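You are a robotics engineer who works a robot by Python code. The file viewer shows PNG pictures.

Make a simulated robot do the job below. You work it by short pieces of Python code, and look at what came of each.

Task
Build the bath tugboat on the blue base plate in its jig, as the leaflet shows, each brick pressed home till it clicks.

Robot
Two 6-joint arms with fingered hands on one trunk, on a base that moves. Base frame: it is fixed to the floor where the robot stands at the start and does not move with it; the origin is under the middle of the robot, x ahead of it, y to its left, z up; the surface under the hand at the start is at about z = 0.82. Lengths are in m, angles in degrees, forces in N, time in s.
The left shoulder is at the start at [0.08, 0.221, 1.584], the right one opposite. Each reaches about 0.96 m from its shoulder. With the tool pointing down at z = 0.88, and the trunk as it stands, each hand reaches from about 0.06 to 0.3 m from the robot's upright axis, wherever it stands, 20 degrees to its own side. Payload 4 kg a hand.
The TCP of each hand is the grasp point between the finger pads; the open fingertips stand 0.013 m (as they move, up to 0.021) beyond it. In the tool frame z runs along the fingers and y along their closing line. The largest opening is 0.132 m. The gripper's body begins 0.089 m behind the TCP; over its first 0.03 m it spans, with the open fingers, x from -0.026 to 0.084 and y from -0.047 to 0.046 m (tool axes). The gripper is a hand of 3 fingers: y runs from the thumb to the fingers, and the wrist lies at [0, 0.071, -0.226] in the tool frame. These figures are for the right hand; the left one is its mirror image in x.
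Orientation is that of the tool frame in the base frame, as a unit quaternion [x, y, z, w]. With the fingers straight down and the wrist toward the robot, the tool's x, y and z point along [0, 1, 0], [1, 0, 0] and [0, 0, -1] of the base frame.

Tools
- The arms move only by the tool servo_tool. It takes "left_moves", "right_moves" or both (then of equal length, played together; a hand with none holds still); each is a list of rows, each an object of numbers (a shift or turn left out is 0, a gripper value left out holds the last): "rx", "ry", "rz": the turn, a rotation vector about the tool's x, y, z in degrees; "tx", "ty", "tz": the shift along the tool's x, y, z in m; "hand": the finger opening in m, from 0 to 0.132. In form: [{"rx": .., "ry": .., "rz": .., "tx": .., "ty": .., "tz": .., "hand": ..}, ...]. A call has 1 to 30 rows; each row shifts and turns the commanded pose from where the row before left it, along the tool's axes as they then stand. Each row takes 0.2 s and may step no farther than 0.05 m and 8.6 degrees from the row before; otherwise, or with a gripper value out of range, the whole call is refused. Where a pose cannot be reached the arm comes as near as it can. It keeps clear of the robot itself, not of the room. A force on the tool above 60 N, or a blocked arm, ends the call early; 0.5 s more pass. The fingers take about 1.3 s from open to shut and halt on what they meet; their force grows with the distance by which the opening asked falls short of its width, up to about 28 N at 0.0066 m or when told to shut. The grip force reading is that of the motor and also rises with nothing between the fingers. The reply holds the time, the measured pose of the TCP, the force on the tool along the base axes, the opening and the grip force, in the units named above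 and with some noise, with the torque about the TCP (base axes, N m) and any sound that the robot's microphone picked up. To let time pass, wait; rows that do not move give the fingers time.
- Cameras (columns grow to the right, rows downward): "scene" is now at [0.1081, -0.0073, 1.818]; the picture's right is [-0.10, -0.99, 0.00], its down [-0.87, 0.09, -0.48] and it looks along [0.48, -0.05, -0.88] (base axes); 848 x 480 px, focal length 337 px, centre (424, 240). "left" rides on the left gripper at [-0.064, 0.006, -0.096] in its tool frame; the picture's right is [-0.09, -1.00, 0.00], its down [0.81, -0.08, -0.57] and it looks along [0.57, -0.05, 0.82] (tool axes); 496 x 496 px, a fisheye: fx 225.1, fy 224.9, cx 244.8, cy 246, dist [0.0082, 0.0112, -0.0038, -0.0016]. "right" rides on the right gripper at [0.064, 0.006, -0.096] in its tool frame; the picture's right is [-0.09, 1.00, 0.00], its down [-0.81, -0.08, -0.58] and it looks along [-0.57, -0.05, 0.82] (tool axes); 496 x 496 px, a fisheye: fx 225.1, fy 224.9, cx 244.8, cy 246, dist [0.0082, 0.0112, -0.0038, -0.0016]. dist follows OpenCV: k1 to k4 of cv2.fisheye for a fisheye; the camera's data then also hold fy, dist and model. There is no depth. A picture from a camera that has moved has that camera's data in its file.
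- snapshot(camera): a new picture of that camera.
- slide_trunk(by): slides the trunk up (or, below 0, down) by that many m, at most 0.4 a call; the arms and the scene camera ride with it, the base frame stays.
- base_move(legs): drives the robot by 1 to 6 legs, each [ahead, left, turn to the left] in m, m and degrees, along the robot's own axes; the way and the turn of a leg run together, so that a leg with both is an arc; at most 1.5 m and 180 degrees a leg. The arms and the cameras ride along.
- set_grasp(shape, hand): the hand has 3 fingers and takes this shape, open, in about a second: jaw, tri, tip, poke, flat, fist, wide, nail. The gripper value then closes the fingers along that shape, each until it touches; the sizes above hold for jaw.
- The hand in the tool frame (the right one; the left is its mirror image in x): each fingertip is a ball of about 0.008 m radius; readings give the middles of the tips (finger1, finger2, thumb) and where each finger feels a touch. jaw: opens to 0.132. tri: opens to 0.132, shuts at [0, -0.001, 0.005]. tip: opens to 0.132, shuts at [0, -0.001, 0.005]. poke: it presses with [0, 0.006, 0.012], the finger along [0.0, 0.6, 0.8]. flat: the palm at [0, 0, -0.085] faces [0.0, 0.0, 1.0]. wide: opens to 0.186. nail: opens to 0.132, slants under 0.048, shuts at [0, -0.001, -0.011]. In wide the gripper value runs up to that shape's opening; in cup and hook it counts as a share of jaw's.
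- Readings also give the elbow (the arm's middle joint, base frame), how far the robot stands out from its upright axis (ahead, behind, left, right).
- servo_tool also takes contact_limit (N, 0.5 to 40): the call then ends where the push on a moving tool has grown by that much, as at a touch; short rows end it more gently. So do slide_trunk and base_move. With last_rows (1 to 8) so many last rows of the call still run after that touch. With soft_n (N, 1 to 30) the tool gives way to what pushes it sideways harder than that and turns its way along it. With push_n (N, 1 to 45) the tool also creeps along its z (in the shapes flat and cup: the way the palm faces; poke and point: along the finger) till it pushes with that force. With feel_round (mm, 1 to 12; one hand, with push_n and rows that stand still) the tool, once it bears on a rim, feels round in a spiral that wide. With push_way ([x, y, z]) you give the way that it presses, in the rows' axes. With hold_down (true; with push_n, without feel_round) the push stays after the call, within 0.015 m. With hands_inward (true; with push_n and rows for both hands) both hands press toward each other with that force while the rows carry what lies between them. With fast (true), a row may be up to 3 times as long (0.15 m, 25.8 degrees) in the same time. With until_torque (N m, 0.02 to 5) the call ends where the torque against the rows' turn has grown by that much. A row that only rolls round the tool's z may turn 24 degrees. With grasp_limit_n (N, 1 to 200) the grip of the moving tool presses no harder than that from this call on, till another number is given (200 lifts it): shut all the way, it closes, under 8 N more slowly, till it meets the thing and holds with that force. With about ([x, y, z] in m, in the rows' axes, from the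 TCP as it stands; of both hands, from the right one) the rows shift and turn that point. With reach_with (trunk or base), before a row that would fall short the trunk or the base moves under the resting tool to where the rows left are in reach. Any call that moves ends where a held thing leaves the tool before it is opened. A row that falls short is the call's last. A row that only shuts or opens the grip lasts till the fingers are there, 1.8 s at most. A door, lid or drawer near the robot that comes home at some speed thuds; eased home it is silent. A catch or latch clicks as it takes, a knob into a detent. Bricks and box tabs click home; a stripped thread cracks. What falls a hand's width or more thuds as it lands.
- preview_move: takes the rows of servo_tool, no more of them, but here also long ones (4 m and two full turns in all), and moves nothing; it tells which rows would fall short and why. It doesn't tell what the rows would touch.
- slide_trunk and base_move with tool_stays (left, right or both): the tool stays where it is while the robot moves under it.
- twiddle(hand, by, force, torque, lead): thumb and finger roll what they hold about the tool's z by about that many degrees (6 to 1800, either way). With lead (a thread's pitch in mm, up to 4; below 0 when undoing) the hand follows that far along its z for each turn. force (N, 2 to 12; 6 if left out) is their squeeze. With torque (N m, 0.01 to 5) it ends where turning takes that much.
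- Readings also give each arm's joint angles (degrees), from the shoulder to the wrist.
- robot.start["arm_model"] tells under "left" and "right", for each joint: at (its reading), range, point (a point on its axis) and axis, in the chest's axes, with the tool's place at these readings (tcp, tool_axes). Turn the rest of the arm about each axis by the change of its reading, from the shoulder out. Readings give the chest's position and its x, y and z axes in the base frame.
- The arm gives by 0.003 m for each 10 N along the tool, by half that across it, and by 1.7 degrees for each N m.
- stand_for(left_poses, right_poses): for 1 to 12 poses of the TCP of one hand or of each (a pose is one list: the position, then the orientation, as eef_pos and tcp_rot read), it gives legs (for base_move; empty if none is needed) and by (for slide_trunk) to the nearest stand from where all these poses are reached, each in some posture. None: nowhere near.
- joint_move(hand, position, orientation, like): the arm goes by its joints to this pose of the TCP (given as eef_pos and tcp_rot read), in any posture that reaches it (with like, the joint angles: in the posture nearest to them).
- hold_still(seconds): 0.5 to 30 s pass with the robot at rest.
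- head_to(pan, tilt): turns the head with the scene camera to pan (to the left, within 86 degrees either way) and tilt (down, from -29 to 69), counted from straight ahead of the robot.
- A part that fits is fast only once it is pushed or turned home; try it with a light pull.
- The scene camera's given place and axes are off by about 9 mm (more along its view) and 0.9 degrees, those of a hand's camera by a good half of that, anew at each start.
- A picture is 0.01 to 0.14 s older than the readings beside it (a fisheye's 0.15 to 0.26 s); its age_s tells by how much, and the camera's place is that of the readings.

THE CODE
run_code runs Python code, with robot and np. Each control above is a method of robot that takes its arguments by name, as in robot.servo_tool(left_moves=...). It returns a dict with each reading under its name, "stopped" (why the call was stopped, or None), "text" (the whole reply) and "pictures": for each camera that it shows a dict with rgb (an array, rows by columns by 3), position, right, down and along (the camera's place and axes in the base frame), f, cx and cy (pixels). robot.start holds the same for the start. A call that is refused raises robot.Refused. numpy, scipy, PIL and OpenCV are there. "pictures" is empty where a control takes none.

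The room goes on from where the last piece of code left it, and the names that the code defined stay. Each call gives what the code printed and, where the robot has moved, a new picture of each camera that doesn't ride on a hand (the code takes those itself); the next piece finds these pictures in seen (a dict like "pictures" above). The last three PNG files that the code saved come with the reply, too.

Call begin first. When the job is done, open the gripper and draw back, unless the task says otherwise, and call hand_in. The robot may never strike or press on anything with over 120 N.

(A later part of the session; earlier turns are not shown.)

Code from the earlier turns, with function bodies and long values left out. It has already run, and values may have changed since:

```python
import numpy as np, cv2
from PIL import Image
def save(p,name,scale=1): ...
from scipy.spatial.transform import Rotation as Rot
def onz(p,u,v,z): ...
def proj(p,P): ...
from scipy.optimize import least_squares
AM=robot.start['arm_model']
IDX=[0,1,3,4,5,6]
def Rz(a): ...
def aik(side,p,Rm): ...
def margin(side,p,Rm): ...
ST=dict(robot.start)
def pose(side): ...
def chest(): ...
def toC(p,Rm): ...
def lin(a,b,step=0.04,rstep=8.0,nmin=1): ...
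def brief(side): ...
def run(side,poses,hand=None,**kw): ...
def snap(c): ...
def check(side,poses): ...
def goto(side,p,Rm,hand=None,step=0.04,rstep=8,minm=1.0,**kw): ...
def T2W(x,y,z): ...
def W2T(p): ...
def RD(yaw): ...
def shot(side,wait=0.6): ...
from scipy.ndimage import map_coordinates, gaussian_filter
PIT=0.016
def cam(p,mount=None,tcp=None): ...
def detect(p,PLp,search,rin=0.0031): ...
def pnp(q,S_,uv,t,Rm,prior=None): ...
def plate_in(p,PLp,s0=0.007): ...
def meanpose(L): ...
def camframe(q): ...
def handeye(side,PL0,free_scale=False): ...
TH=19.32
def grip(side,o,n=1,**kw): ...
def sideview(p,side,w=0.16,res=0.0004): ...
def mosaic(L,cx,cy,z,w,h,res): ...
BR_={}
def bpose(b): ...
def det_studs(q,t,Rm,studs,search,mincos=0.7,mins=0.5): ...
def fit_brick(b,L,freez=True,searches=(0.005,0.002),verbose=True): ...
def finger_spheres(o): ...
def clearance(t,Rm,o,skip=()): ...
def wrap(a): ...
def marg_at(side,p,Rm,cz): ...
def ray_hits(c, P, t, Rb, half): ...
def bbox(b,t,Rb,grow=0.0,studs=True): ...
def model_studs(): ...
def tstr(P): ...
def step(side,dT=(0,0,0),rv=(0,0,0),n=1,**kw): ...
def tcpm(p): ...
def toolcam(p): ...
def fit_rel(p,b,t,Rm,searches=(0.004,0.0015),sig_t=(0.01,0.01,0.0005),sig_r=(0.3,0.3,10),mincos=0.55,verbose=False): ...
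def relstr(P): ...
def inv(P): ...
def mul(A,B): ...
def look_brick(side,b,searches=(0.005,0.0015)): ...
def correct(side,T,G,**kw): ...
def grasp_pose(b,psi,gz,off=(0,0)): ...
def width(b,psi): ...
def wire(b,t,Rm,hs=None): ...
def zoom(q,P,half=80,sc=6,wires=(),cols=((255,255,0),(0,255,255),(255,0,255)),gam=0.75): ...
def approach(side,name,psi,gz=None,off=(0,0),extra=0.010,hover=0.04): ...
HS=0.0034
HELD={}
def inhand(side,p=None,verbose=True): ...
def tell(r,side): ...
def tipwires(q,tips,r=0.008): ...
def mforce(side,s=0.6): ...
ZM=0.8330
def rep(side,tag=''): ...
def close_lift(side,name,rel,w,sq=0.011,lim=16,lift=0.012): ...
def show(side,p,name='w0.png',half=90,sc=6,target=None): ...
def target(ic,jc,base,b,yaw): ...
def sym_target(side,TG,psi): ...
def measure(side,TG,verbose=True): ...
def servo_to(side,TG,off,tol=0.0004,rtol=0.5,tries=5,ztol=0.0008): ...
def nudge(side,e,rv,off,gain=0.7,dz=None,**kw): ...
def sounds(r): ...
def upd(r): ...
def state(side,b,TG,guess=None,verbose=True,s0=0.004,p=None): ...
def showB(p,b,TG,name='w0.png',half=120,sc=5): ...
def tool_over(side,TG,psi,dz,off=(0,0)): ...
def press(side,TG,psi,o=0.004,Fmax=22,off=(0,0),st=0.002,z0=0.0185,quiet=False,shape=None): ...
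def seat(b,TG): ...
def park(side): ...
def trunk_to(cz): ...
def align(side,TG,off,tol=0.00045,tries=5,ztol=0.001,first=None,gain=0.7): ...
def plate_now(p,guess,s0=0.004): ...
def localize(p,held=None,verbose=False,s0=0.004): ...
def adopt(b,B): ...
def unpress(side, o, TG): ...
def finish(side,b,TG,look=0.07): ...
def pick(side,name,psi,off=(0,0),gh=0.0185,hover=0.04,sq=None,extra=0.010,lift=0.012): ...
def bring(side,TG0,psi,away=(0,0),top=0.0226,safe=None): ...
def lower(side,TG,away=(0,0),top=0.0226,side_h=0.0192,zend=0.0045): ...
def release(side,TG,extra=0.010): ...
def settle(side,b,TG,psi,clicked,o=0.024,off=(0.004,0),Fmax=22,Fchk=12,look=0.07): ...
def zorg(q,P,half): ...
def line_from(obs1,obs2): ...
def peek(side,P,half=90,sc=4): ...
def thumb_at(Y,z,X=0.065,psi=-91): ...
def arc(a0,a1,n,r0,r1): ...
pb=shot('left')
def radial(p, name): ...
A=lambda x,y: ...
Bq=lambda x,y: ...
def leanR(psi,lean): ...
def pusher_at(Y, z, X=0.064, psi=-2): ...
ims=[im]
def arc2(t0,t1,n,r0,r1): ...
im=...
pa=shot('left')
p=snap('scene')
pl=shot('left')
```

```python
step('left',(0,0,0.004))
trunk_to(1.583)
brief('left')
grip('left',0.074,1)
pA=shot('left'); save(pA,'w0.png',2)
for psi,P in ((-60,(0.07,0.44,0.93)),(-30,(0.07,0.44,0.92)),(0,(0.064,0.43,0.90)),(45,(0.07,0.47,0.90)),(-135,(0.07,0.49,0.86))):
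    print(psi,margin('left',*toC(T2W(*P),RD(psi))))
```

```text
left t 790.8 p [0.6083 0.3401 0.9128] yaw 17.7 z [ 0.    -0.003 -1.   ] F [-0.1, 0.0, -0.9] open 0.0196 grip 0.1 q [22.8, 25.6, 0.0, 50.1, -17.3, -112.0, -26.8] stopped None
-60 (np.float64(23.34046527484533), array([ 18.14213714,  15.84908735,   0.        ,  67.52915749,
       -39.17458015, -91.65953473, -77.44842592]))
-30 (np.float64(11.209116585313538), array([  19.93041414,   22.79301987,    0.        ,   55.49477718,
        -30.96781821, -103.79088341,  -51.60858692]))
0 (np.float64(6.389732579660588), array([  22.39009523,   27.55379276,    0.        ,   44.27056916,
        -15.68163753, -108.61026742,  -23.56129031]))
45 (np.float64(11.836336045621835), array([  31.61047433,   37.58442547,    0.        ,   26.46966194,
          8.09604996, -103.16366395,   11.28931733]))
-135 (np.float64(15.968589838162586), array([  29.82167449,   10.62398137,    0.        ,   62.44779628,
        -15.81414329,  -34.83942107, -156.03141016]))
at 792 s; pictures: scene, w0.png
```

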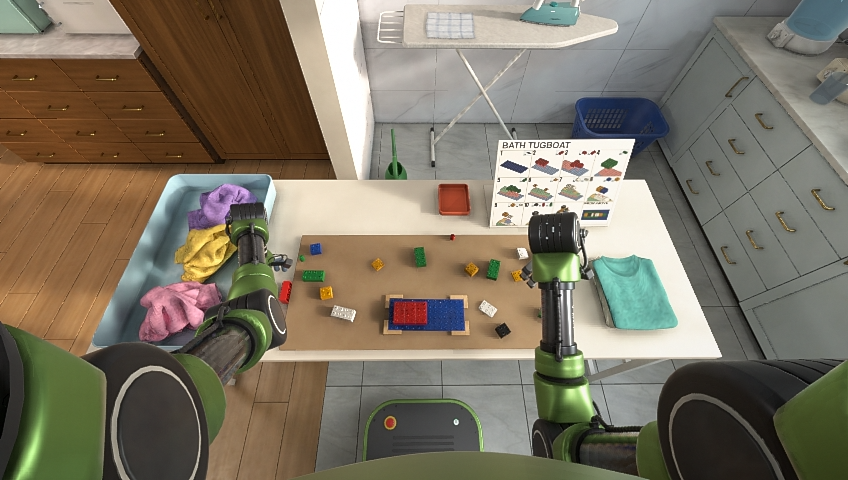

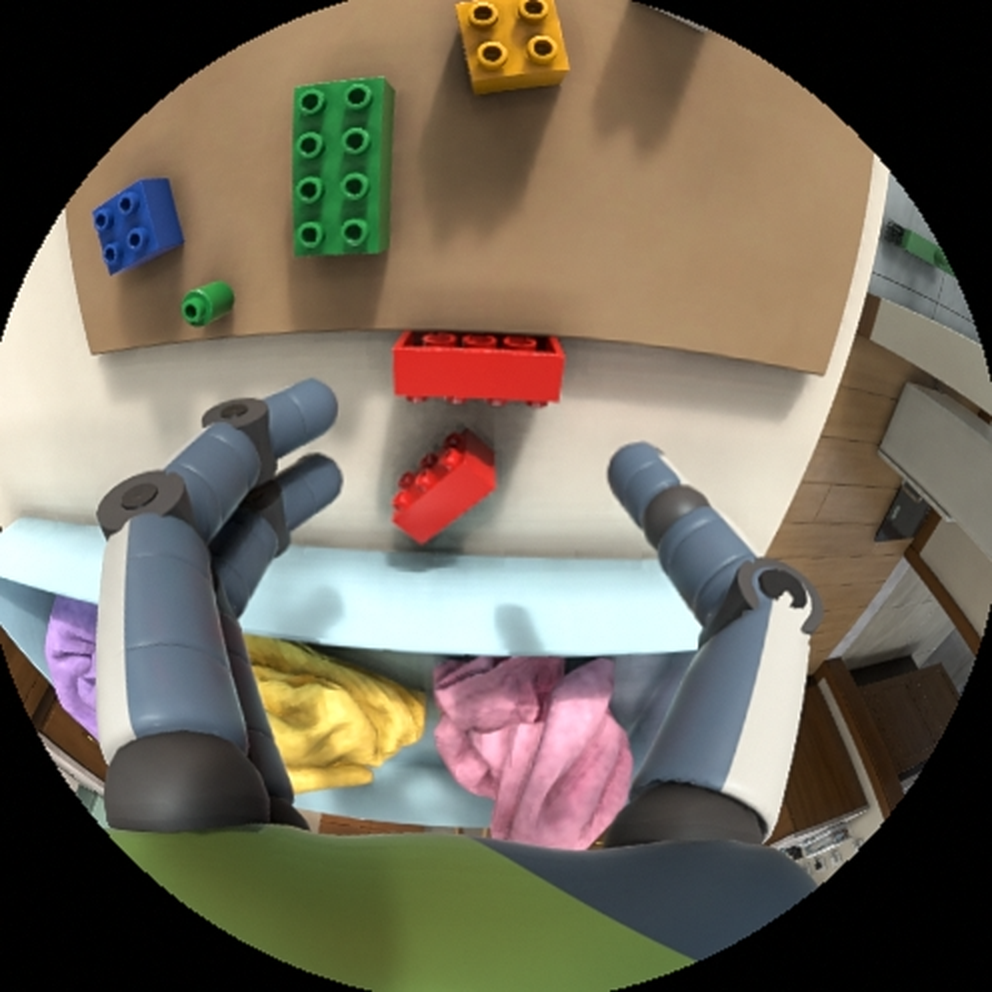

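```python
ZT=0.822
def side_pose(b,x,y,az,z0=ZT):
    """x,y: centre of the body, az: table azimuth of the stud direction"""
    RT=Rz(np.radians(TH)); zz=RT@[np.cos(np.radians(az)),np.sin(np.radians(az)),0]; yy=np.array([0,0,1.]); xx=np.cross(yy,zz)
    return T2W(x,y,z0+b['ny']*PIT/2)+zz*(b['h']/2+HS),np.c_[xx,yy,zz]
def redness(rgb):
    a=rgb.astype(np.float32); return (a[...,0]-np.maximum(a[...,1],a[...,2]))/(a[...,0]+12)
def box_edges(b):
    hx,hy=b['nx']*PIT/2-0.0001,b['ny']*PIT/2-0.0001; H=np.array([hx,hy,b['h']/2]); c=np.array([0,0,-HS-b['h']/2]); E=[]
    for a in range(3):
        i,j=(a+1)%3,(a+2)%3
        for si in(-1,1):
            for sj in(-1,1):
                n1=np.eye(3)[i]*si; n2=np.eye(3)[j]*sj; m=c+n1*H[i]+n2*H[j]
                E.append((m,np.eye(3)[a],H[a],n1,n2))
    return E,c
def sil_obs(q,b,t,Rm,img,search=5,mincon=0.25):
    E,c=box_edges(b); cl=Rm.T@(q['position']-t); O=[]; rgb=q['rgb'].astype(np.float32)
    for m,d,h,n1,n2 in E:
        v1=(cl-m)@n1>0; v2=(cl-m)@n2>0
        if v1==v2: continue
        for s in np.linspace(-h+0.002,h-0.002,int(2*h/0.002)):
            P=m+d*s; uv=proj(q,t+Rm@P); tg=proj(q,t+Rm@(P+d*0.001))-uv; n=np.array([-tg[1],tg[0]])/np.linalg.norm(tg)
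            if n@(proj(q,t+Rm@(P+(n1+n2)*0.001))-uv)<0: n=-n
            ss=np.arange(-search-2,search+2.01,0.25); pts=uv+ss[:,None]*n
            v=map_coordinates(img,[pts[:,1],pts[:,0]],order=1); g=v[:-8]-v[8:]; k=int(np.argmax(g))
            if g[k]<mincon or k in(0,len(g)-1): continue
            kk=slice(max(0,k-4),k+5); w=np.maximum(g[kk]-0.5*g[k],0); s0=(ss[4:-4][kk]*w).sum()/w.sum()
            o=uv+n*(s0+2.5); col=rgb[int(round(o[1])),int(round(o[0]))]
            if col[2]>col[0]+4 and col.max()<170: continue   # a finger in front
            O.append((*P,*(uv+n*s0),*n))
    return np.array(O).reshape(-1,7)
def sil_fit(qs,b,mk,x0,sig,imgf=redness,searches=(6,3,2),verbose=True):
    x0=np.array(x0,float); x=x0.copy(); imgs=[imgf(q['rgb']) for q in qs]
    for se in searches:
        Os=[sil_obs(q,b,*mk(x),im,se) for q,im in zip(qs,imgs)]
        def f(x):
            t,Rm=mk(x); r=[((proj(q,t+O[:,:3]@Rm.T)-O[:,3:5])*O[:,5:7]).sum(1)/0.3 for q,O in zip(qs,Os) if len(O)]
            return np.r_[np.concatenate(r),(x-x0)/sig]
        s=least_squares(f,x,loss='cauchy',f_scale=2,x_scale=np.array(sig)); x=s.x
    r=np.abs(s.fun[:-len(x)])*0.3
    if verbose: print('  sil n',len(r),'med res %.2f'%np.median(r),'inl %.2f'%(r<0.7).mean(),x.round(4))
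    return x
qA=cam(pA,tcp=tcpm(pA))
b=BR_['R1']; x1=sil_fit([qA],b,lambda x:side_pose(b,*x),(0.0645,0.43,90,ZT),(0.01,0.01,10,0.001))
# R5 guess from corners of its upper face
for uv in ((393/2,517/2),(418/2,543/2),(495/2,490/2),(467/2,468/2)): print(W2T(onz(qA,*uv,ZT+0.032)))
```

```text
sil n 108 med res 0.50 inl 0.64 [6.45000e-02 4.32800e-01 9.09612e+01 8.20300e-01]
[0.09884941 0.50005751 0.854     ]
[0.08787559 0.51489709 0.854     ]
[0.05402577 0.48215896 0.854     ]
[0.06633816 0.47189189 0.854     ]
at 792 s; pictures: none, as the robot has not moved
```

```python
b5=BR_['R5']; x5=sil_fit([qA],b5,lambda x:side_pose(b5,*x),(0.0765,0.493,-48,ZT),(0.01,0.01,10,0.0005))
Image.fromarray(zoom(qA,T2W(0.07,0.46,0.84),70,7,[wire(b,*side_pose(b,*x1)),wire(b5,*side_pose(b5,*x5))])).save('w0.png')
def leanT(psi,lean):
    """tool at yaw psi, leaned about its closing axis; lean>0 tips the body toward the tool's +x"""
    return RD(psi)@Rot.from_euler('y',-lean,degrees=True).as_matrix()
def sols(side,p,Rm,cz=None):
    c,C=chest(); c=c.copy()
    if cz: c[2]=cz
    rg=np.array(AM[side]['range'])
    return [(round(min(min(q[i]-rg[i][0],rg[i][1]-q[i]) for i in IDX)),q.round(0).tolist()) for q in aik(side,C.T@(p-c),C.T@Rm)]
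for psi in(-90,-70,-50):
  for lean in (0,-20,-40,-60,-70):
    Rm=leanT(psi,lean); print(psi,lean,(Rz(np.radians(TH)).T@Rm[:,2]).round(2),sols('left',T2W(-0.05,0.35,0.856),Rm))
for uv in ((880/2,200/2),(835/2,400/2),(775/2,550/2)): print('table edge',W2T(onz(qA,*uv,ZT)))
for uv in ((865/2,200/2),(825/2,372/2)): print('mat edge',W2T(onz(qA,*uv,ZM)))
```

```text
sil n 78 med res 0.45 inl 0.71 [  0.0774   0.4918 -43.4671   0.8225]
-90 0 [ 0.  0. -1.] [(44, [10.0, -9.0, 0.0, 84.0, -42.0, -71.0, -88.0]), (26, [10.0, -9.0, 0.0, 84.0, 138.0, 71.0, 92.0])]
-90 -20 [ 0.34 -0.   -0.94] [(47, [14.0, -19.0, 0.0, 90.0, -46.0, -51.0, -74.0]), (30, [14.0, -19.0, 0.0, 90.0, 134.0, 51.0, 106.0])]
-90 -40 [ 0.64 -0.   -0.77] [(41, [20.0, -25.0, 0.0, 86.0, -67.0, -27.0, -43.0]), (35, [20.0, -25.0, 0.0, 86.0, 113.0, 27.0, 137.0])]
-90 -60 [ 0.87 -0.   -0.5 ] [(19, [29.0, -24.0, 0.0, 72.0, -145.0, -22.0, 42.0]), (34, [29.0, -24.0, 0.0, 72.0, 35.0, 22.0, -138.0])]
-90 -70 [ 0.94 -0.   -0.34] [(-4, [34.0, -20.0, 0.0, 61.0, -168.0, -35.0, 69.0]), (46, [34.0, -20.0, 0.0, 61.0, 12.0, 35.0, -111.0])]
-70 0 [ 0.  0. -1.] [(31, [10.0, -6.0, 0.0, 81.0, -40.0, -84.0, -74.0]), (24, [10.0, -6.0, 0.0, 81.0, 140.0, 84.0, 106.0])]
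-70 -20 [ 0.32  0.12 -0.94] [(45, [7.0, -16.0, 0.0, 88.0, -47.0, -70.0, -55.0]), (31, [7.0, -16.0, 0.0, 88.0, 133.0, 70.0, 125.0])]
-70 -40 [ 0.6   0.22 -0.77] [(44, [3.0, -22.0, 0.0, 84.0, -63.0, -58.0, -25.0]), (17, [3.0, -22.0, 0.0, 84.0, 117.0, 58.0, 155.0])]
-70 -60 [ 0.81  0.3  -0.5 ] [(44, [-3.0, -22.0, 0.0, 71.0, -87.0, -58.0, 15.0]), (7, [-3.0, -22.0, 0.0, 71.0, 93.0, 58.0, -165.0])]
-70 -70 [ 0.88  0.32 -0.34] [(48, [-6.0, -18.0, 0.0, 60.0, -97.0, -63.0, 34.0]), (26, [-6.0, -18.0, 0.0, 60.0, 83.0, 63.0, -146.0])]
-50 0 [ 0.  0. -1.] [(20, [11.0, -2.0, 0.0, 77.0, -35.0, -95.0, -59.0]), (19, [11.0, -2.0, 0.0, 77.0, 145.0, 95.0, 121.0])]
-50 -20 [ 0.26  0.22 -0.94] [(29, [4.0, -11.0, 0.0, 84.0, -43.0, -86.0, -39.0]), (27, [4.0, -11.0, 0.0, 84.0, 137.0, 86.0, 141.0])]
-50 -40 [ 0.49  0.41 -0.77] [(34, [-6.0, -16.0, 0.0, 80.0, -55.0, -81.0, -12.0]), (4, [-6.0, -16.0, 0.0, 80.0, 125.0, 81.0, 168.0])]
-50 -60 [ 0.66  0.56 -0.5 ] [(32, [-16.0, -14.0, 0.0, 66.0, -67.0, -83.0, 18.0]), (10, [-16.0, -14.0, 0.0, 66.0, 113.0, 83.0, -162.0])]
-50 -70 [ 0.72  0.6  -0.34] [(29, [-20.0, -9.0, 0.0, 53.0, -72.0, -86.0, 34.0]), (26, [-20.0, -9.0, 0.0, 53.0, 108.0, 86.0, -146.0])]
table edge [-0.12311152  0.31965732  0.822     ]
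table edge [-0.1303718   0.43149207  0.822     ]
table edge [-0.13797014  0.54041807  0.822     ]
mat edge [-0.10224587  0.32663312  0.833     ]
mat edge [-0.1049656   0.41476837  0.833     ]
at 792 s; pictures: w0.png
```

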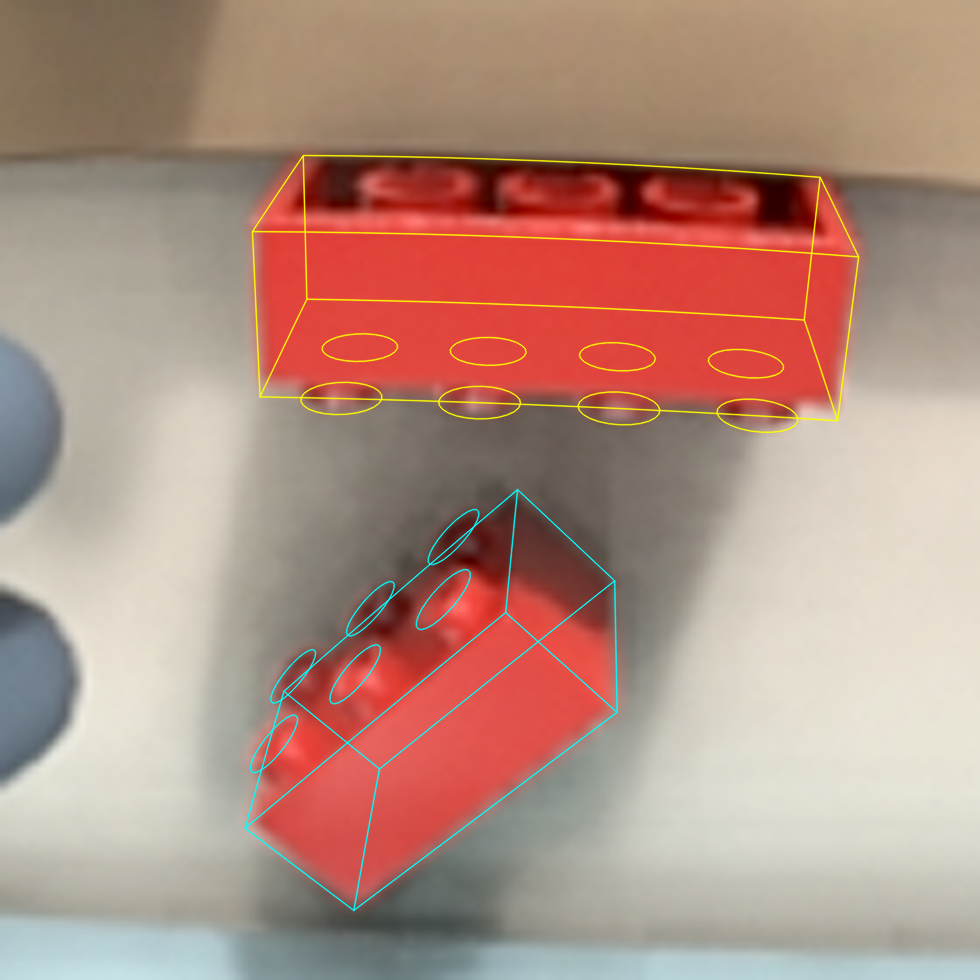

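```python
def rg_(rgb):
    a=rgb.astype(np.float32); return np.clip((a[...,0]-a[...,1])/170,0,1.2)
_sil_obs0=sil_obs
ZMIN=[-9]
def sil_obs(q,b,t,Rm,img,search=5,mincon=0.25):
    O=_sil_obs0(q,b,t,Rm,img,search,mincon)
    if len(O)==0: return O
    keep=(t+O[:,:3]@Rm.T)[:,2]>ZMIN[0]
    # drop points of the stud face's edges that lie near a stud
    ds=np.min(np.abs(O[:,0,None]-b['studs'][None,:,0]),axis=1)
    keep&=~((np.abs(O[:,2]+HS)<1e-4)&(ds<0.0055))
    return O[keep]
ZMIN[0]=ZM+0.004
x1=sil_fit([qA],b,lambda x:side_pose(b,*x),(0.0645,0.431,90,ZT),(0.01,0.01,10,0.0005),imgf=rg_)
def side_grasp(x,psi,gz,bias=0.0):
    k=np.round((psi-x[2])/90); Rm=RD(x[2]+90*k); a=np.radians(x[2])
    return T2W(x[0]+bias*np.cos(a),x[1]+bias*np.sin(a),gz),Rm
G=side_grasp(x1,0,0.875); goto('left',*G,step=0.015)
pB=shot('left'); qB=cam(pB,tcp=tcpm(pB))
x1=sil_fit([qB],b,lambda x:side_pose(b,*x),x1,(0.01,0.01,10,0.0005),imgf=rg_)
Image.fromarray(zoom(qB,T2W(0.065,0.44,0.85),90,6,[wire(b,*side_pose(b,*x1)),wire(b5,*side_pose(b5,*x5))])).save('w0.png'); brief('left')
```

```text
sil n 43 med res 0.14 inl 1.00 [6.45000e-02 4.31900e-01 9.08107e+01 8.19100e-01]
  sil n 43 med res 0.11 inl 1.00 [6.51000e-02 4.32500e-01 9.10692e+01 8.19300e-01]
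left t 794.1 p [0.6117 0.3388 0.8744] yaw 20.1 z [ 0.  0. -1.] F [0.1, 0.2, -0.4] open 0.0744 grip 0.1 q [22.7, 30.4, 0.0, 35.4, -15.0, -102.8, -21.4] stopped None
at 794 s; pictures: scene, w0.png
```

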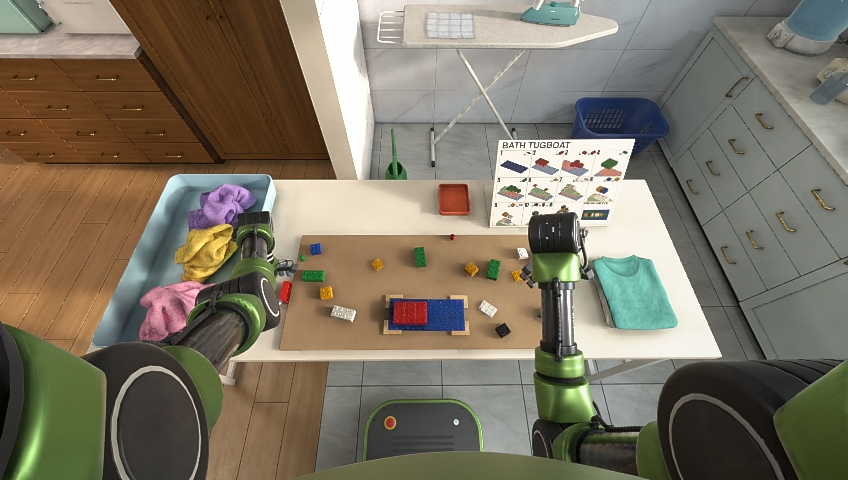

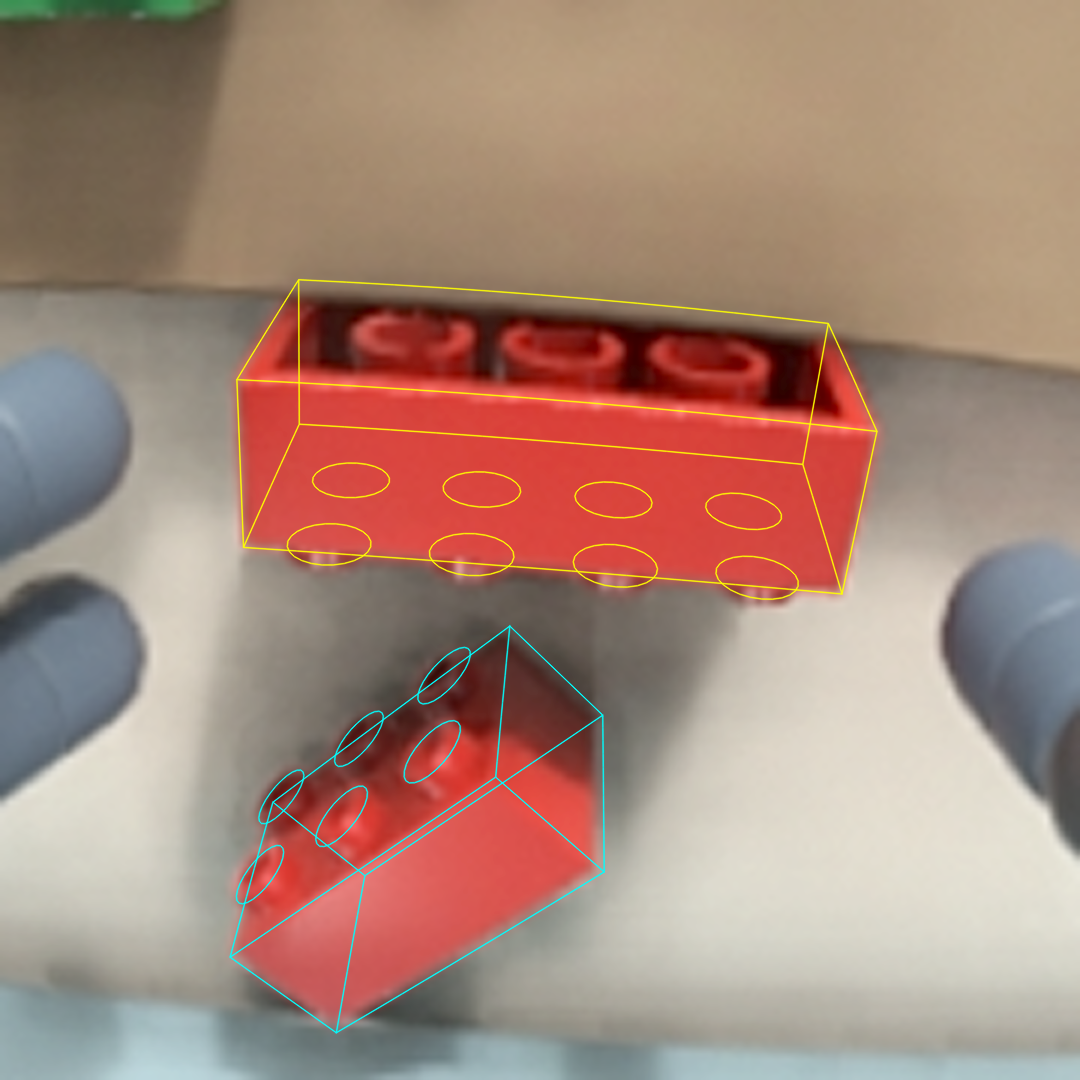

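```python
ZT=0.8197
def side_look(side,b,x,z0=None):
    p=shot(side); T=tcpm(p); q=cam(p,tcp=T)
    x=sil_fit([q],b,lambda x:side_pose(b,*x),x,(0.01,0.01,10,0.0003),imgf=rg_); return p,T,q,x
G=side_grasp(x1,0,0.858,0.0005); correct('left',tcpm(pB),G,step=0.008)
p,T,q,x1=side_look('left',b,x1)
G=side_grasp(x1,0,0.8488,0.0005); correct('left',T,G,step=0.004,contact_limit=4); brief('left')
p,T,q,x1=side_look('left',b,x1)
G=side_grasp(x1,0,0.8488,0.0005); print((mul(inv(T),G)[0]*1000).round(2),ST['left_mean force'],(p['tips']*1000).round(1).tolist())
Image.fromarray(zoom(q,T2W(0.065,0.435,0.845),100,5,[wire(b,*side_pose(b,*x1))])).save('w0.png')
```

```text
sil n 43 med res 0.10 inl 1.00 [6.40000e-02 4.31800e-01 9.09198e+01 8.20400e-01]
left t 797.2 p [0.6103 0.3387 0.8545] yaw 20.1 z [ 0.001  0.002 -1.   ] F [-0.4, -0.3, -1.0] open 0.0744 grip 0.0 q [22.8, 42.5, 0.0, 7.2, -14.7, -87.2, -17.3] stopped None
  sil n 43 med res 0.11 inl 1.00 [6.47000e-02 4.32300e-01 9.08961e+01 8.19400e-01]
[0.1  0.1  5.29] [0.18, -0.28, 0.26] [[-11.8, 44.7, 5.1], [12.6, 45.4, 5.5], [-0.1, -46.0, 4.7]]
at 798 s; pictures: scene, w0.png
```

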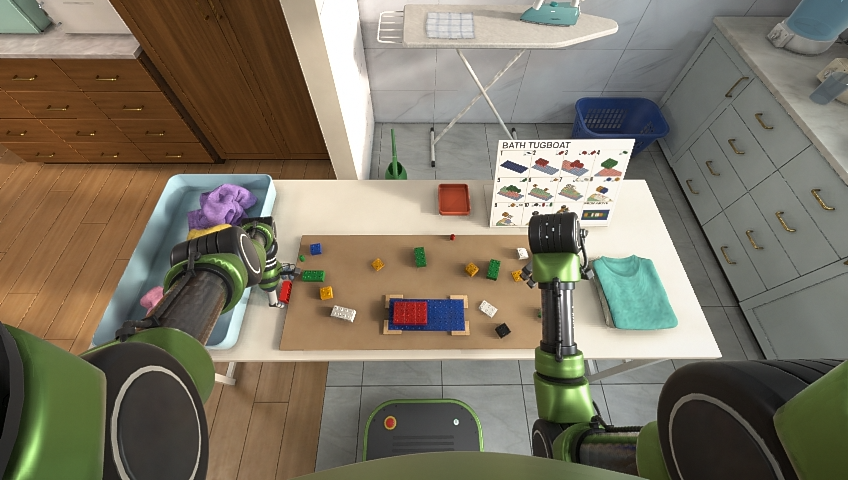

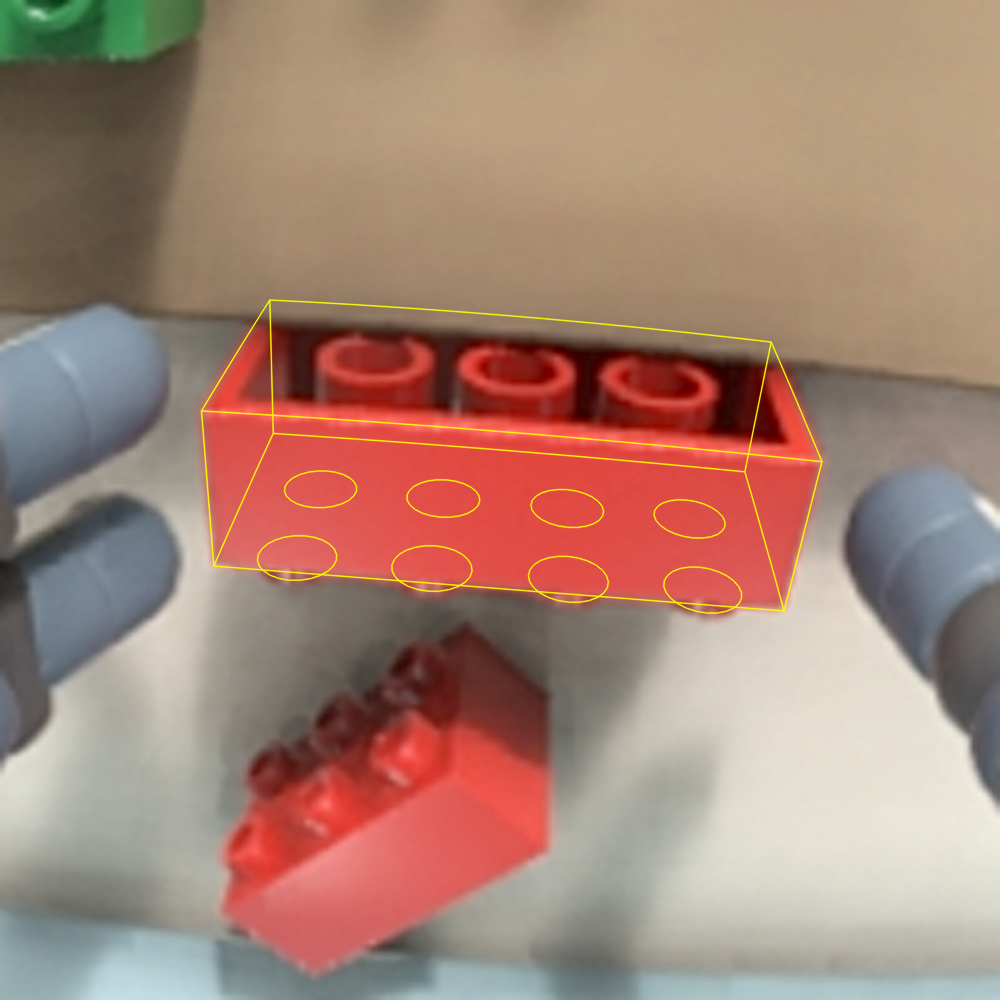

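```python
step('left',(0,0,0.02),n=3); upd(robot.slide_trunk(by=-0.022,tool_stays='left')); brief('left'); print(ST['chest position'])
p,T,q,x1=side_look('left',b,x1)
G=side_grasp(x1,0,0.856,0.0005); correct('left',T,G,step=0.008)
p,T,q,x1=side_look('left',b,x1)
G=side_grasp(x1,0,0.8488,0.0005); correct('left',T,G,step=0.004,contact_limit=4); brief('left')
p,T,q,x1=side_look('left',b,x1)
G=side_grasp(x1,0,0.8488,0.0005); print((mul(inv(T),G)[0]*1000).round(2),ST['left_mean force'],(p['tips']*1000).round(1).tolist())
Image.fromarray(zoom(q,T2W(0.065,0.435,0.845),100,5,[wire(b,*side_pose(b,*x1))])).save('w0.png')
```

```text
left t 800.2 p [0.6093 0.3386 0.8752] yaw 20.1 z [ 0.  0. -1.] F [0.0, -0.6, -0.7] open 0.0746 grip 0.0 q [22.8, 26.8, 0.0, 45.5, -15.6, -109.0, -23.3] stopped None
[0.3018, -0.2259, 1.5607]
  sil n 43 med res 0.12 inl 1.00 [6.54000e-02 4.32200e-01 9.09824e+01 8.19200e-01]
  sil n 43 med res 0.14 inl 1.00 [6.42000e-02 4.32400e-01 9.09872e+01 8.19700e-01]
left t 803.6 p [0.611  0.3394 0.8483] yaw 20.6 z [-0.001  0.003 -1.   ] F [0.3, 0.4, -0.6] open 0.0746 grip 0.2 q [22.8, 32.2, 0.0, 30.9, -14.6, -100.3, -20.4] stopped None
  sil n 43 med res 0.13 inl 1.00 [6.43000e-02 4.31800e-01 9.07559e+01 8.20000e-01]
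[ 0.31 -0.44 -0.96] [-0.22, 0.08, -0.1] [[-11.8, 44.7, 5.1], [12.6, 45.4, 5.5], [-0.1, -46.0, 4.7]]
at 804 s; pictures: scene, w0.png
```

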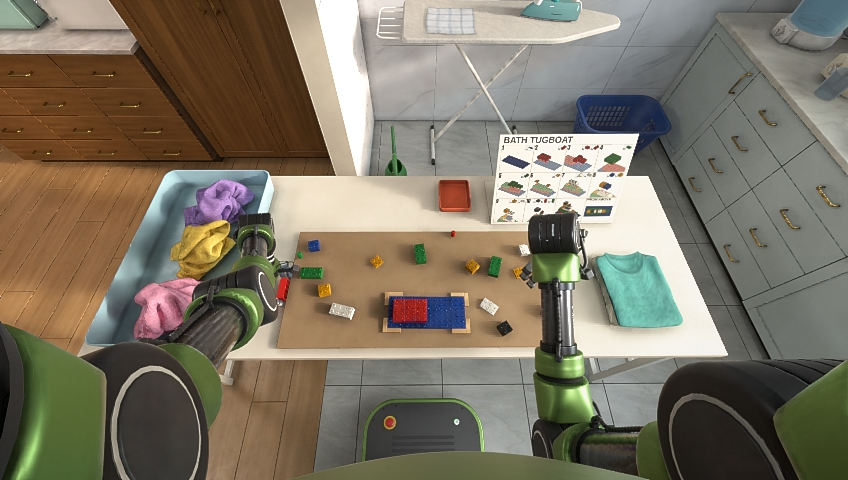

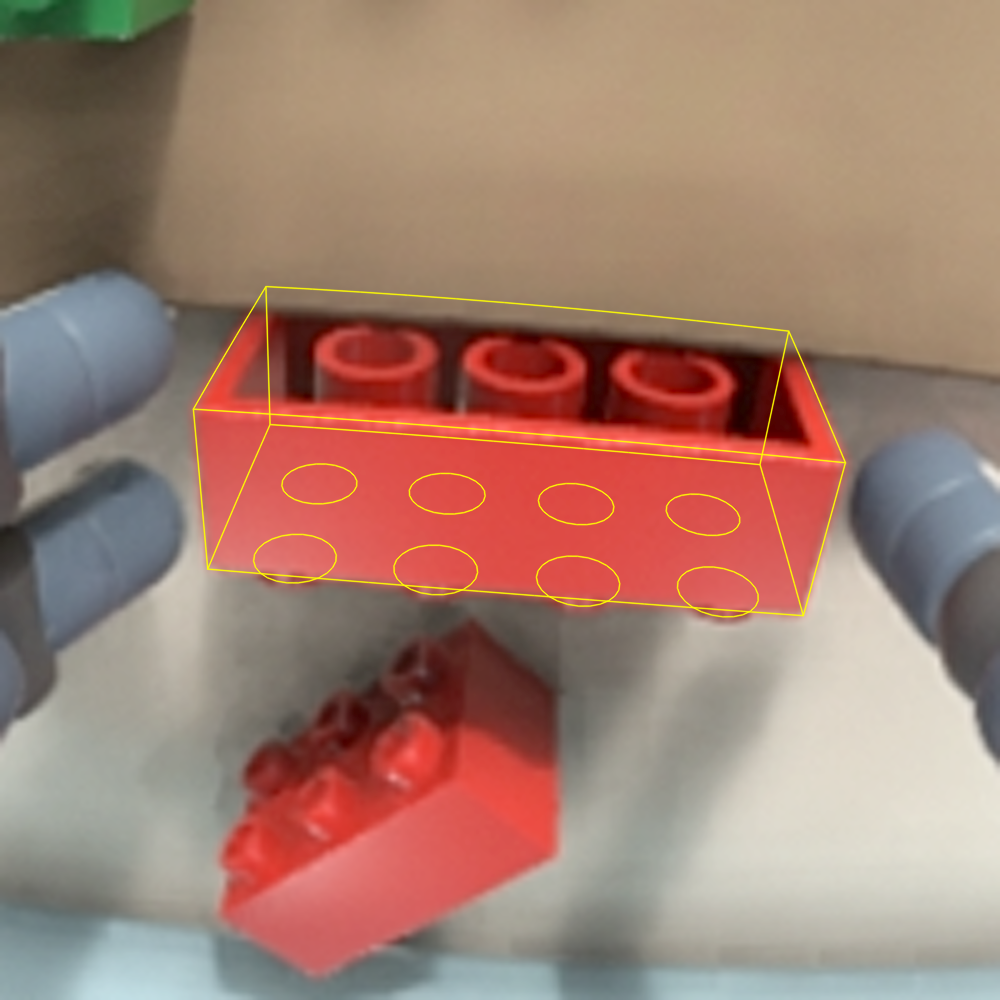

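```python
def side_inhand(side,b,rel,name='w0.png'):
    p=shot(side); q=toolcam(p); c=rel[0]+rel[1]@[0,0,-HS-b['h']/2]
    def mk(x):
        dR=Rot.from_rotvec(np.radians(x[3:])).as_matrix(); return c+x[:3]+dR@(rel[0]-c),dR@rel[1]
    ZMIN[0]=-9
    x=sil_fit([q],b,mk,np.zeros(6),(0.002,0.002,0.004,2,10,3),imgf=rg_,searches=(8,4,2))
    r=mk(x); print('  body centre in tool mm',((c+x[:3])*1000).round(1),'stud dir',r[1][:,2].round(2))
    Image.fromarray(zoom(q,c,110,5,[wire(b,*r)])).save(name); return p,r
rel=mul(inv(T),side_pose(b,*x1)); w=0.064
r=upd(robot.servo_tool(left_moves=[dict(hand=w-0.0135,tz=-0.0002),dict(tz=-0.0002)]+[dict(tz=-0.004)]*3,grasp_limit_n=16)); print(r['stopped'])
rep('left','held'); p,rel1=side_inhand('left',b,(rel[0]+[0,0,0.002],rel[1]))
```

```text
None
held z 0.8593 F [-0.14 -0.29 -0.14] open 0.0519 grip 6.0 tips [[-11.5, 37.8, 5.6], [11.6, 31.0, 5.6], [-0.2, -34.6, 3.7]] touch [[-0.0109, 0.0321, 0.0058], [0.0096, 0.0293, 0.0047], [0.0002, -0.0311, 0.0039]]
  sil n 73 med res 0.12 inl 0.96 [-1.70000e-03  8.00000e-04 -3.00000e-03  1.64900e-01  1.03643e+01
  2.73090e+00]
  body centre in tool mm [-1.9  0.4 10.9] stud dir [ 0.98  0.05 -0.18]
at 808 s; pictures: scene, w0.png
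```

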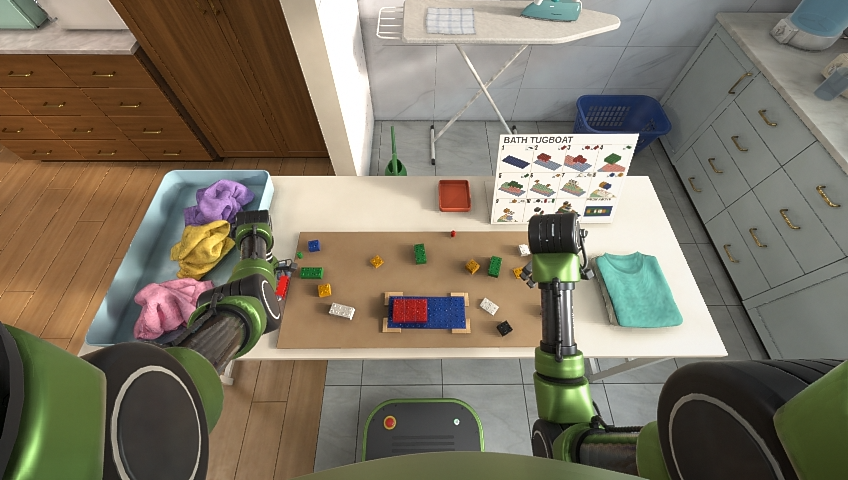

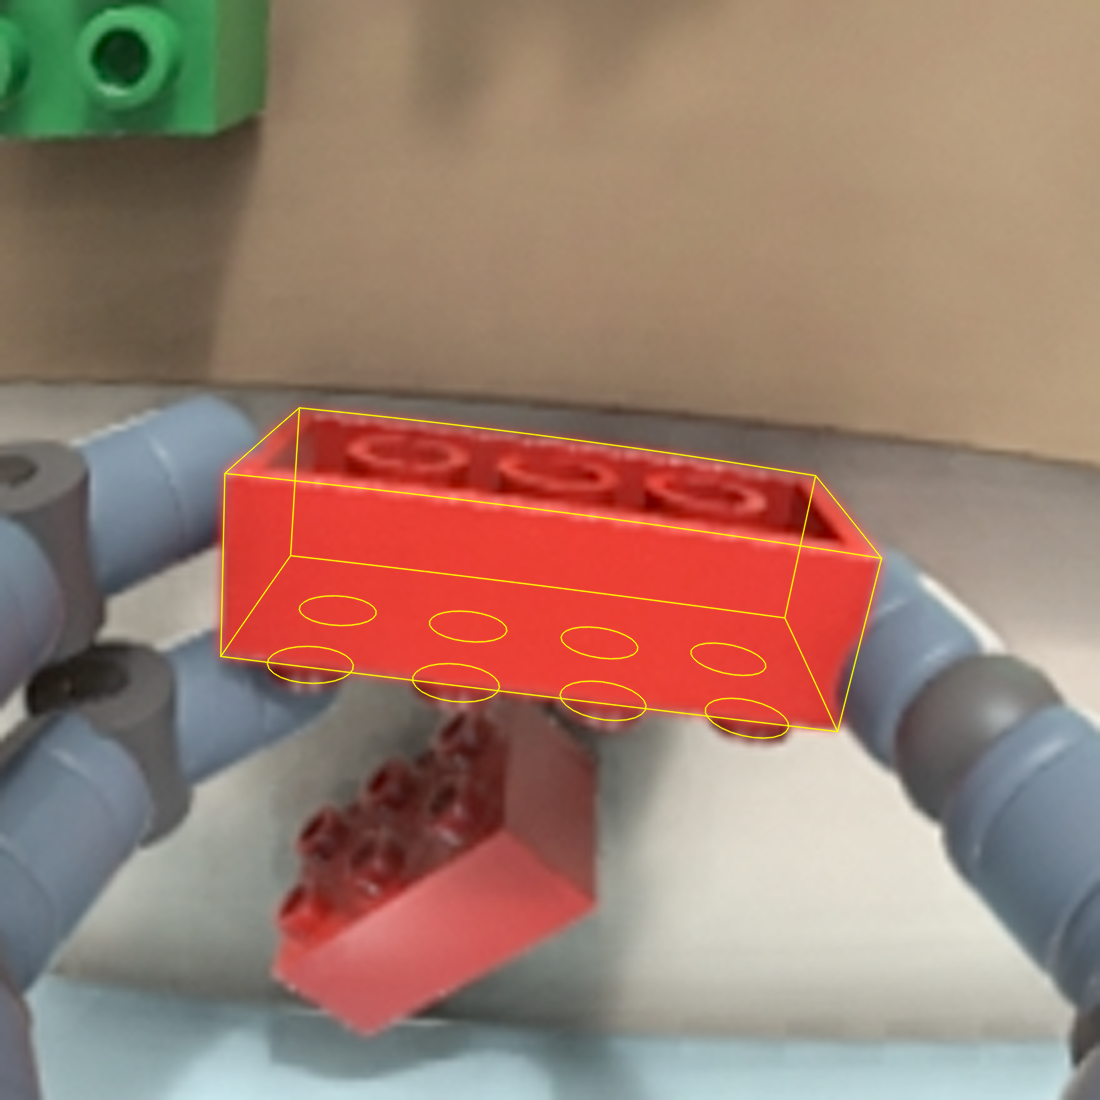

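```python
def plan(side,way,step=0.012,rstep=4):
    P=[]; cur=pose(side)
    for W_ in way: P+=lin(cur,W_,step,rstep); cur=W_
    ms,qs=check(side,P); qq=np.array([ST[side+'_joint angles']]+qs)
    print('rows',len(P),'min margin %.0f'%ms.min(),'max dq %.0f'%np.abs(np.diff(qq,axis=0)).max(),'q4 min %.0f'%qq[:,3].min(),'end',qq[-1].round(0))
    return P,ms.min(),np.abs(np.diff(qq,axis=0)).max()
way=[(T2W(0.064,0.432,0.874),RD(0)),(T2W(0.0,0.42,0.874),RD(-20)),(T2W(-0.05,0.37,0.874),RD(-75))]
P,m,dq=plan('left',way)
if m>0 and dq<20:
    run('left',P); rep('left'); p,rel1=side_inhand('left',b,rel1); save(p,'w1.png',2)
```

```text
rows 22 min margin 6 max dq 5 q4 min 38 end [ 13.  -8.   0.  90. -40. -84. -84.]
 z 0.8739 F [ 0.14  0.06 -0.14] open 0.052 grip 6.3 tips [[-11.5, 37.8, 5.6], [11.6, 31.0, 5.6], [-0.2, -34.6, 3.7]] touch [[-0.0109, 0.0314, 0.007], [0.0088, 0.0277, 0.0064], [-0.0004, -0.0303, 0.0033]]
  sil n 58 med res 0.19 inl 0.98 [ 3.0000e-04  1.0000e-04  1.0000e-04 -1.0400e-01  1.4016e+00  6.4830e-01]
  body centre in tool mm [-1.6  0.5 11. ] stud dir [ 0.98  0.06 -0.2 ]
at 815 s; pictures: scene, w0.png, w1.png
```

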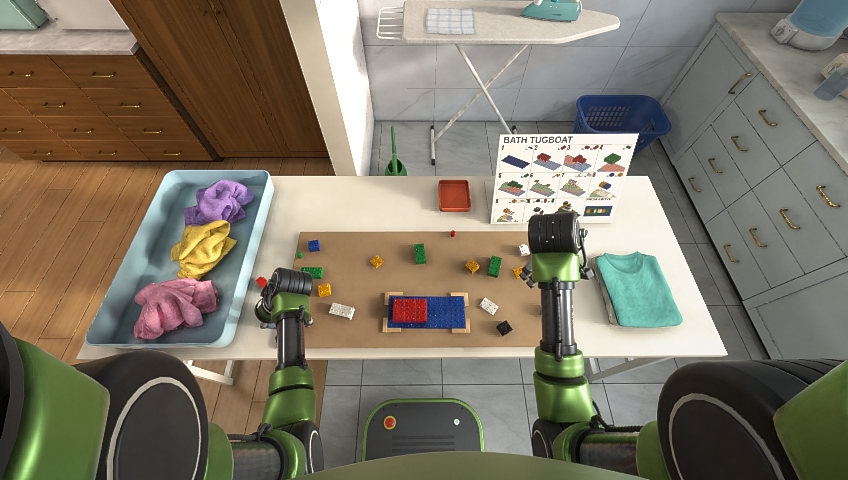

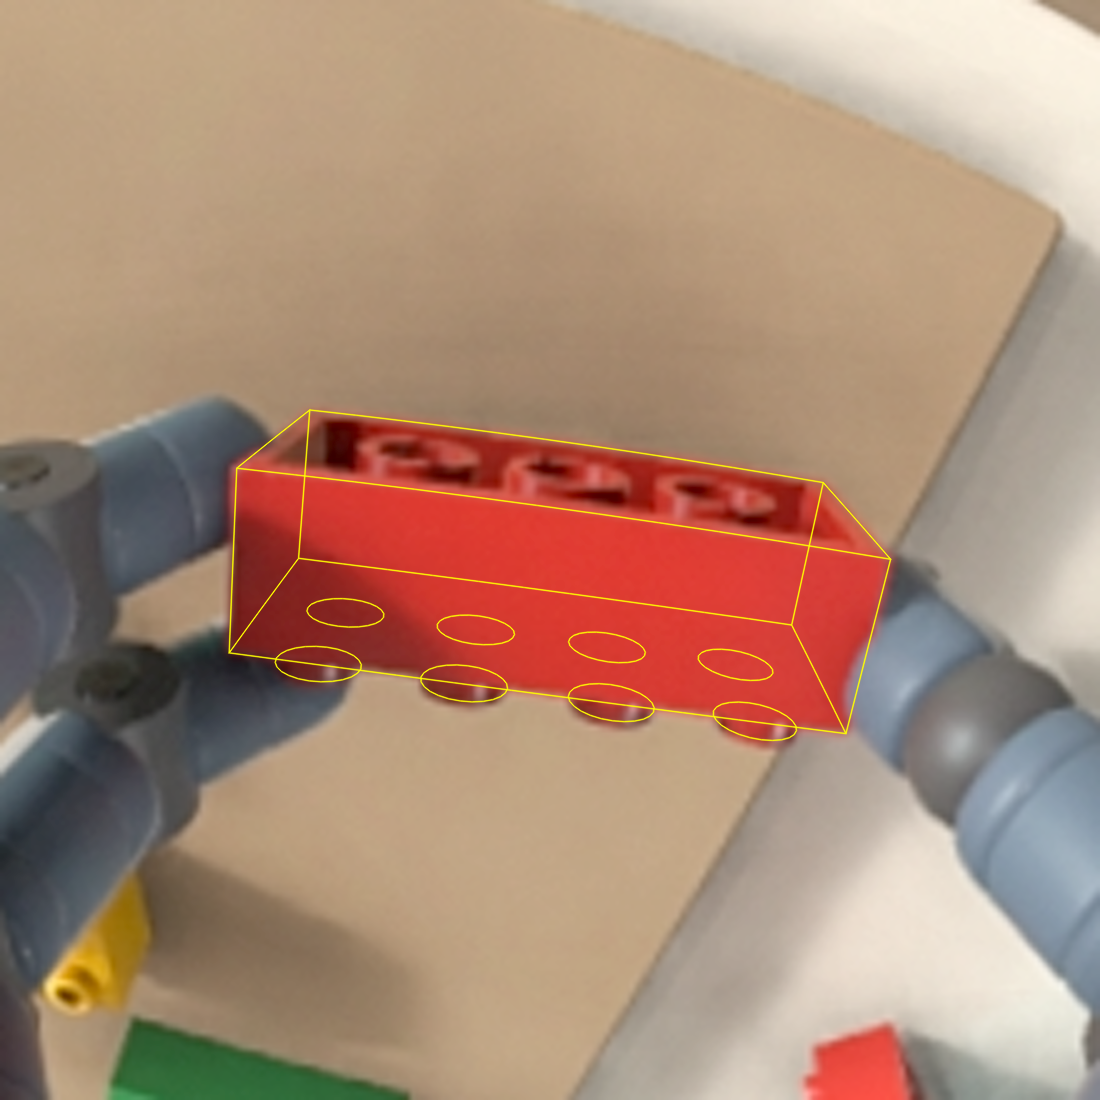

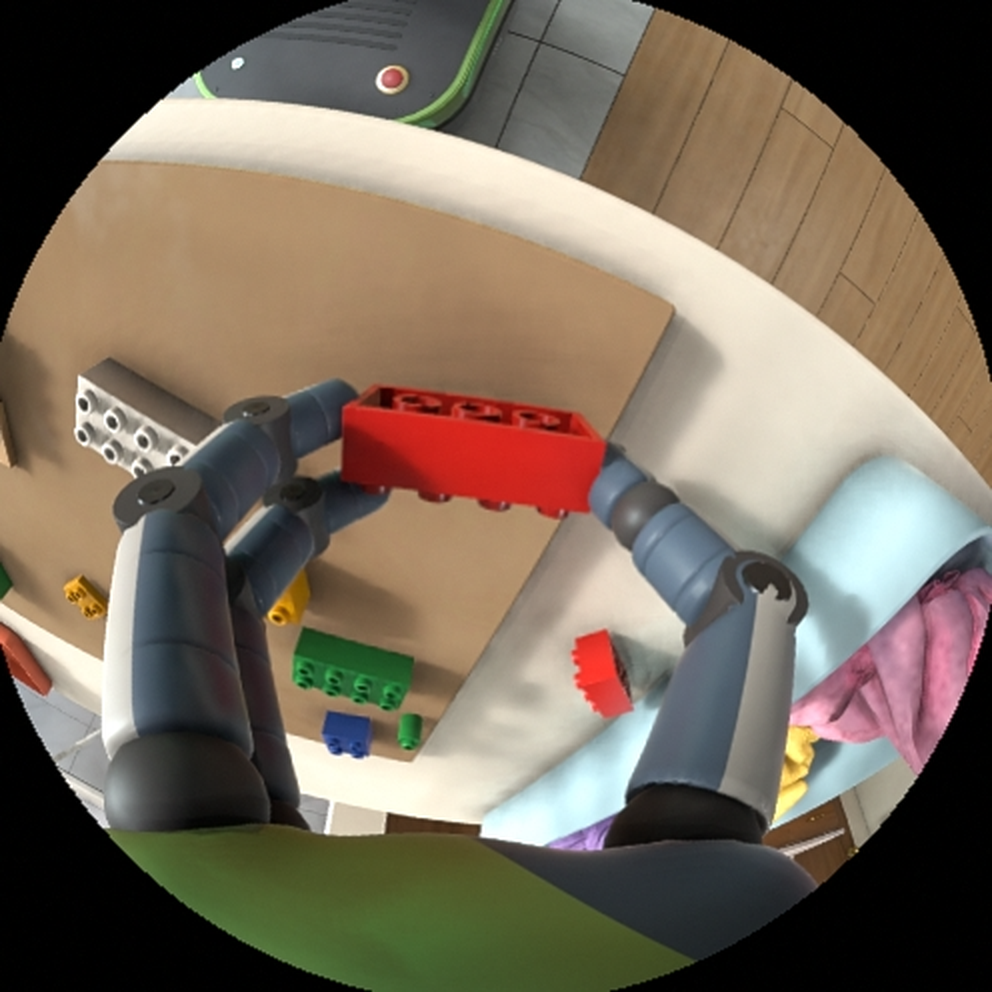

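```python
def lows(side,b,rel,T=None):
    T=pose(side) if T is None else T
    B=mul(T,rel); zb=min(l[:,2].min() for l in wire(b,*B)[:12]); tips=T[0]+np.array(ST[side+'_fingertips'])@T[1].T
    return zb-ZM,tips[:,2].min()-0.008-ZM,np.degrees(np.arccos(B[1][2,2]))
Rl=leanT(-75,-52)
P,m,dq=plan('left',[(T2W(-0.052,0.358,0.870),Rl)],rstep=3.5)
if m>0 and dq<20:
    run('left',P); rep('left'); p,rel1=side_inhand('left',b,rel1); save(p,'w1.png',2); print(lows('left',b,rel1))
```

```text
rows 15 min margin 34 max dq 8 q4 min 88 end [  7. -27.   0.  88. -78. -46. -11.]
 z 0.8709 F [-0.22  0.   -0.16] open 0.052 grip 6.3 tips [[-11.5, 37.8, 5.6], [11.6, 31.0, 5.6], [-0.2, -34.6, 3.7]] touch [[-0.0103, 0.0314, 0.0063], [0.0092, 0.0282, 0.005], [0.0001, -0.0313, 0.0045]]
  sil n 13 med res 0.25 inl 1.00 [-0.000e+00  2.000e-04 -2.000e-04 -1.018e-01  9.708e-01 -1.340e-01]
  body centre in tool mm [-1.6  0.7 10.8] stud dir [ 0.97  0.06 -0.22]
(np.float64(0.012952991639822775), np.float64(0.017342535816791016), np.float64(25.444139158481217))
at 820 s; pictures: scene, w0.png, w1.png
```

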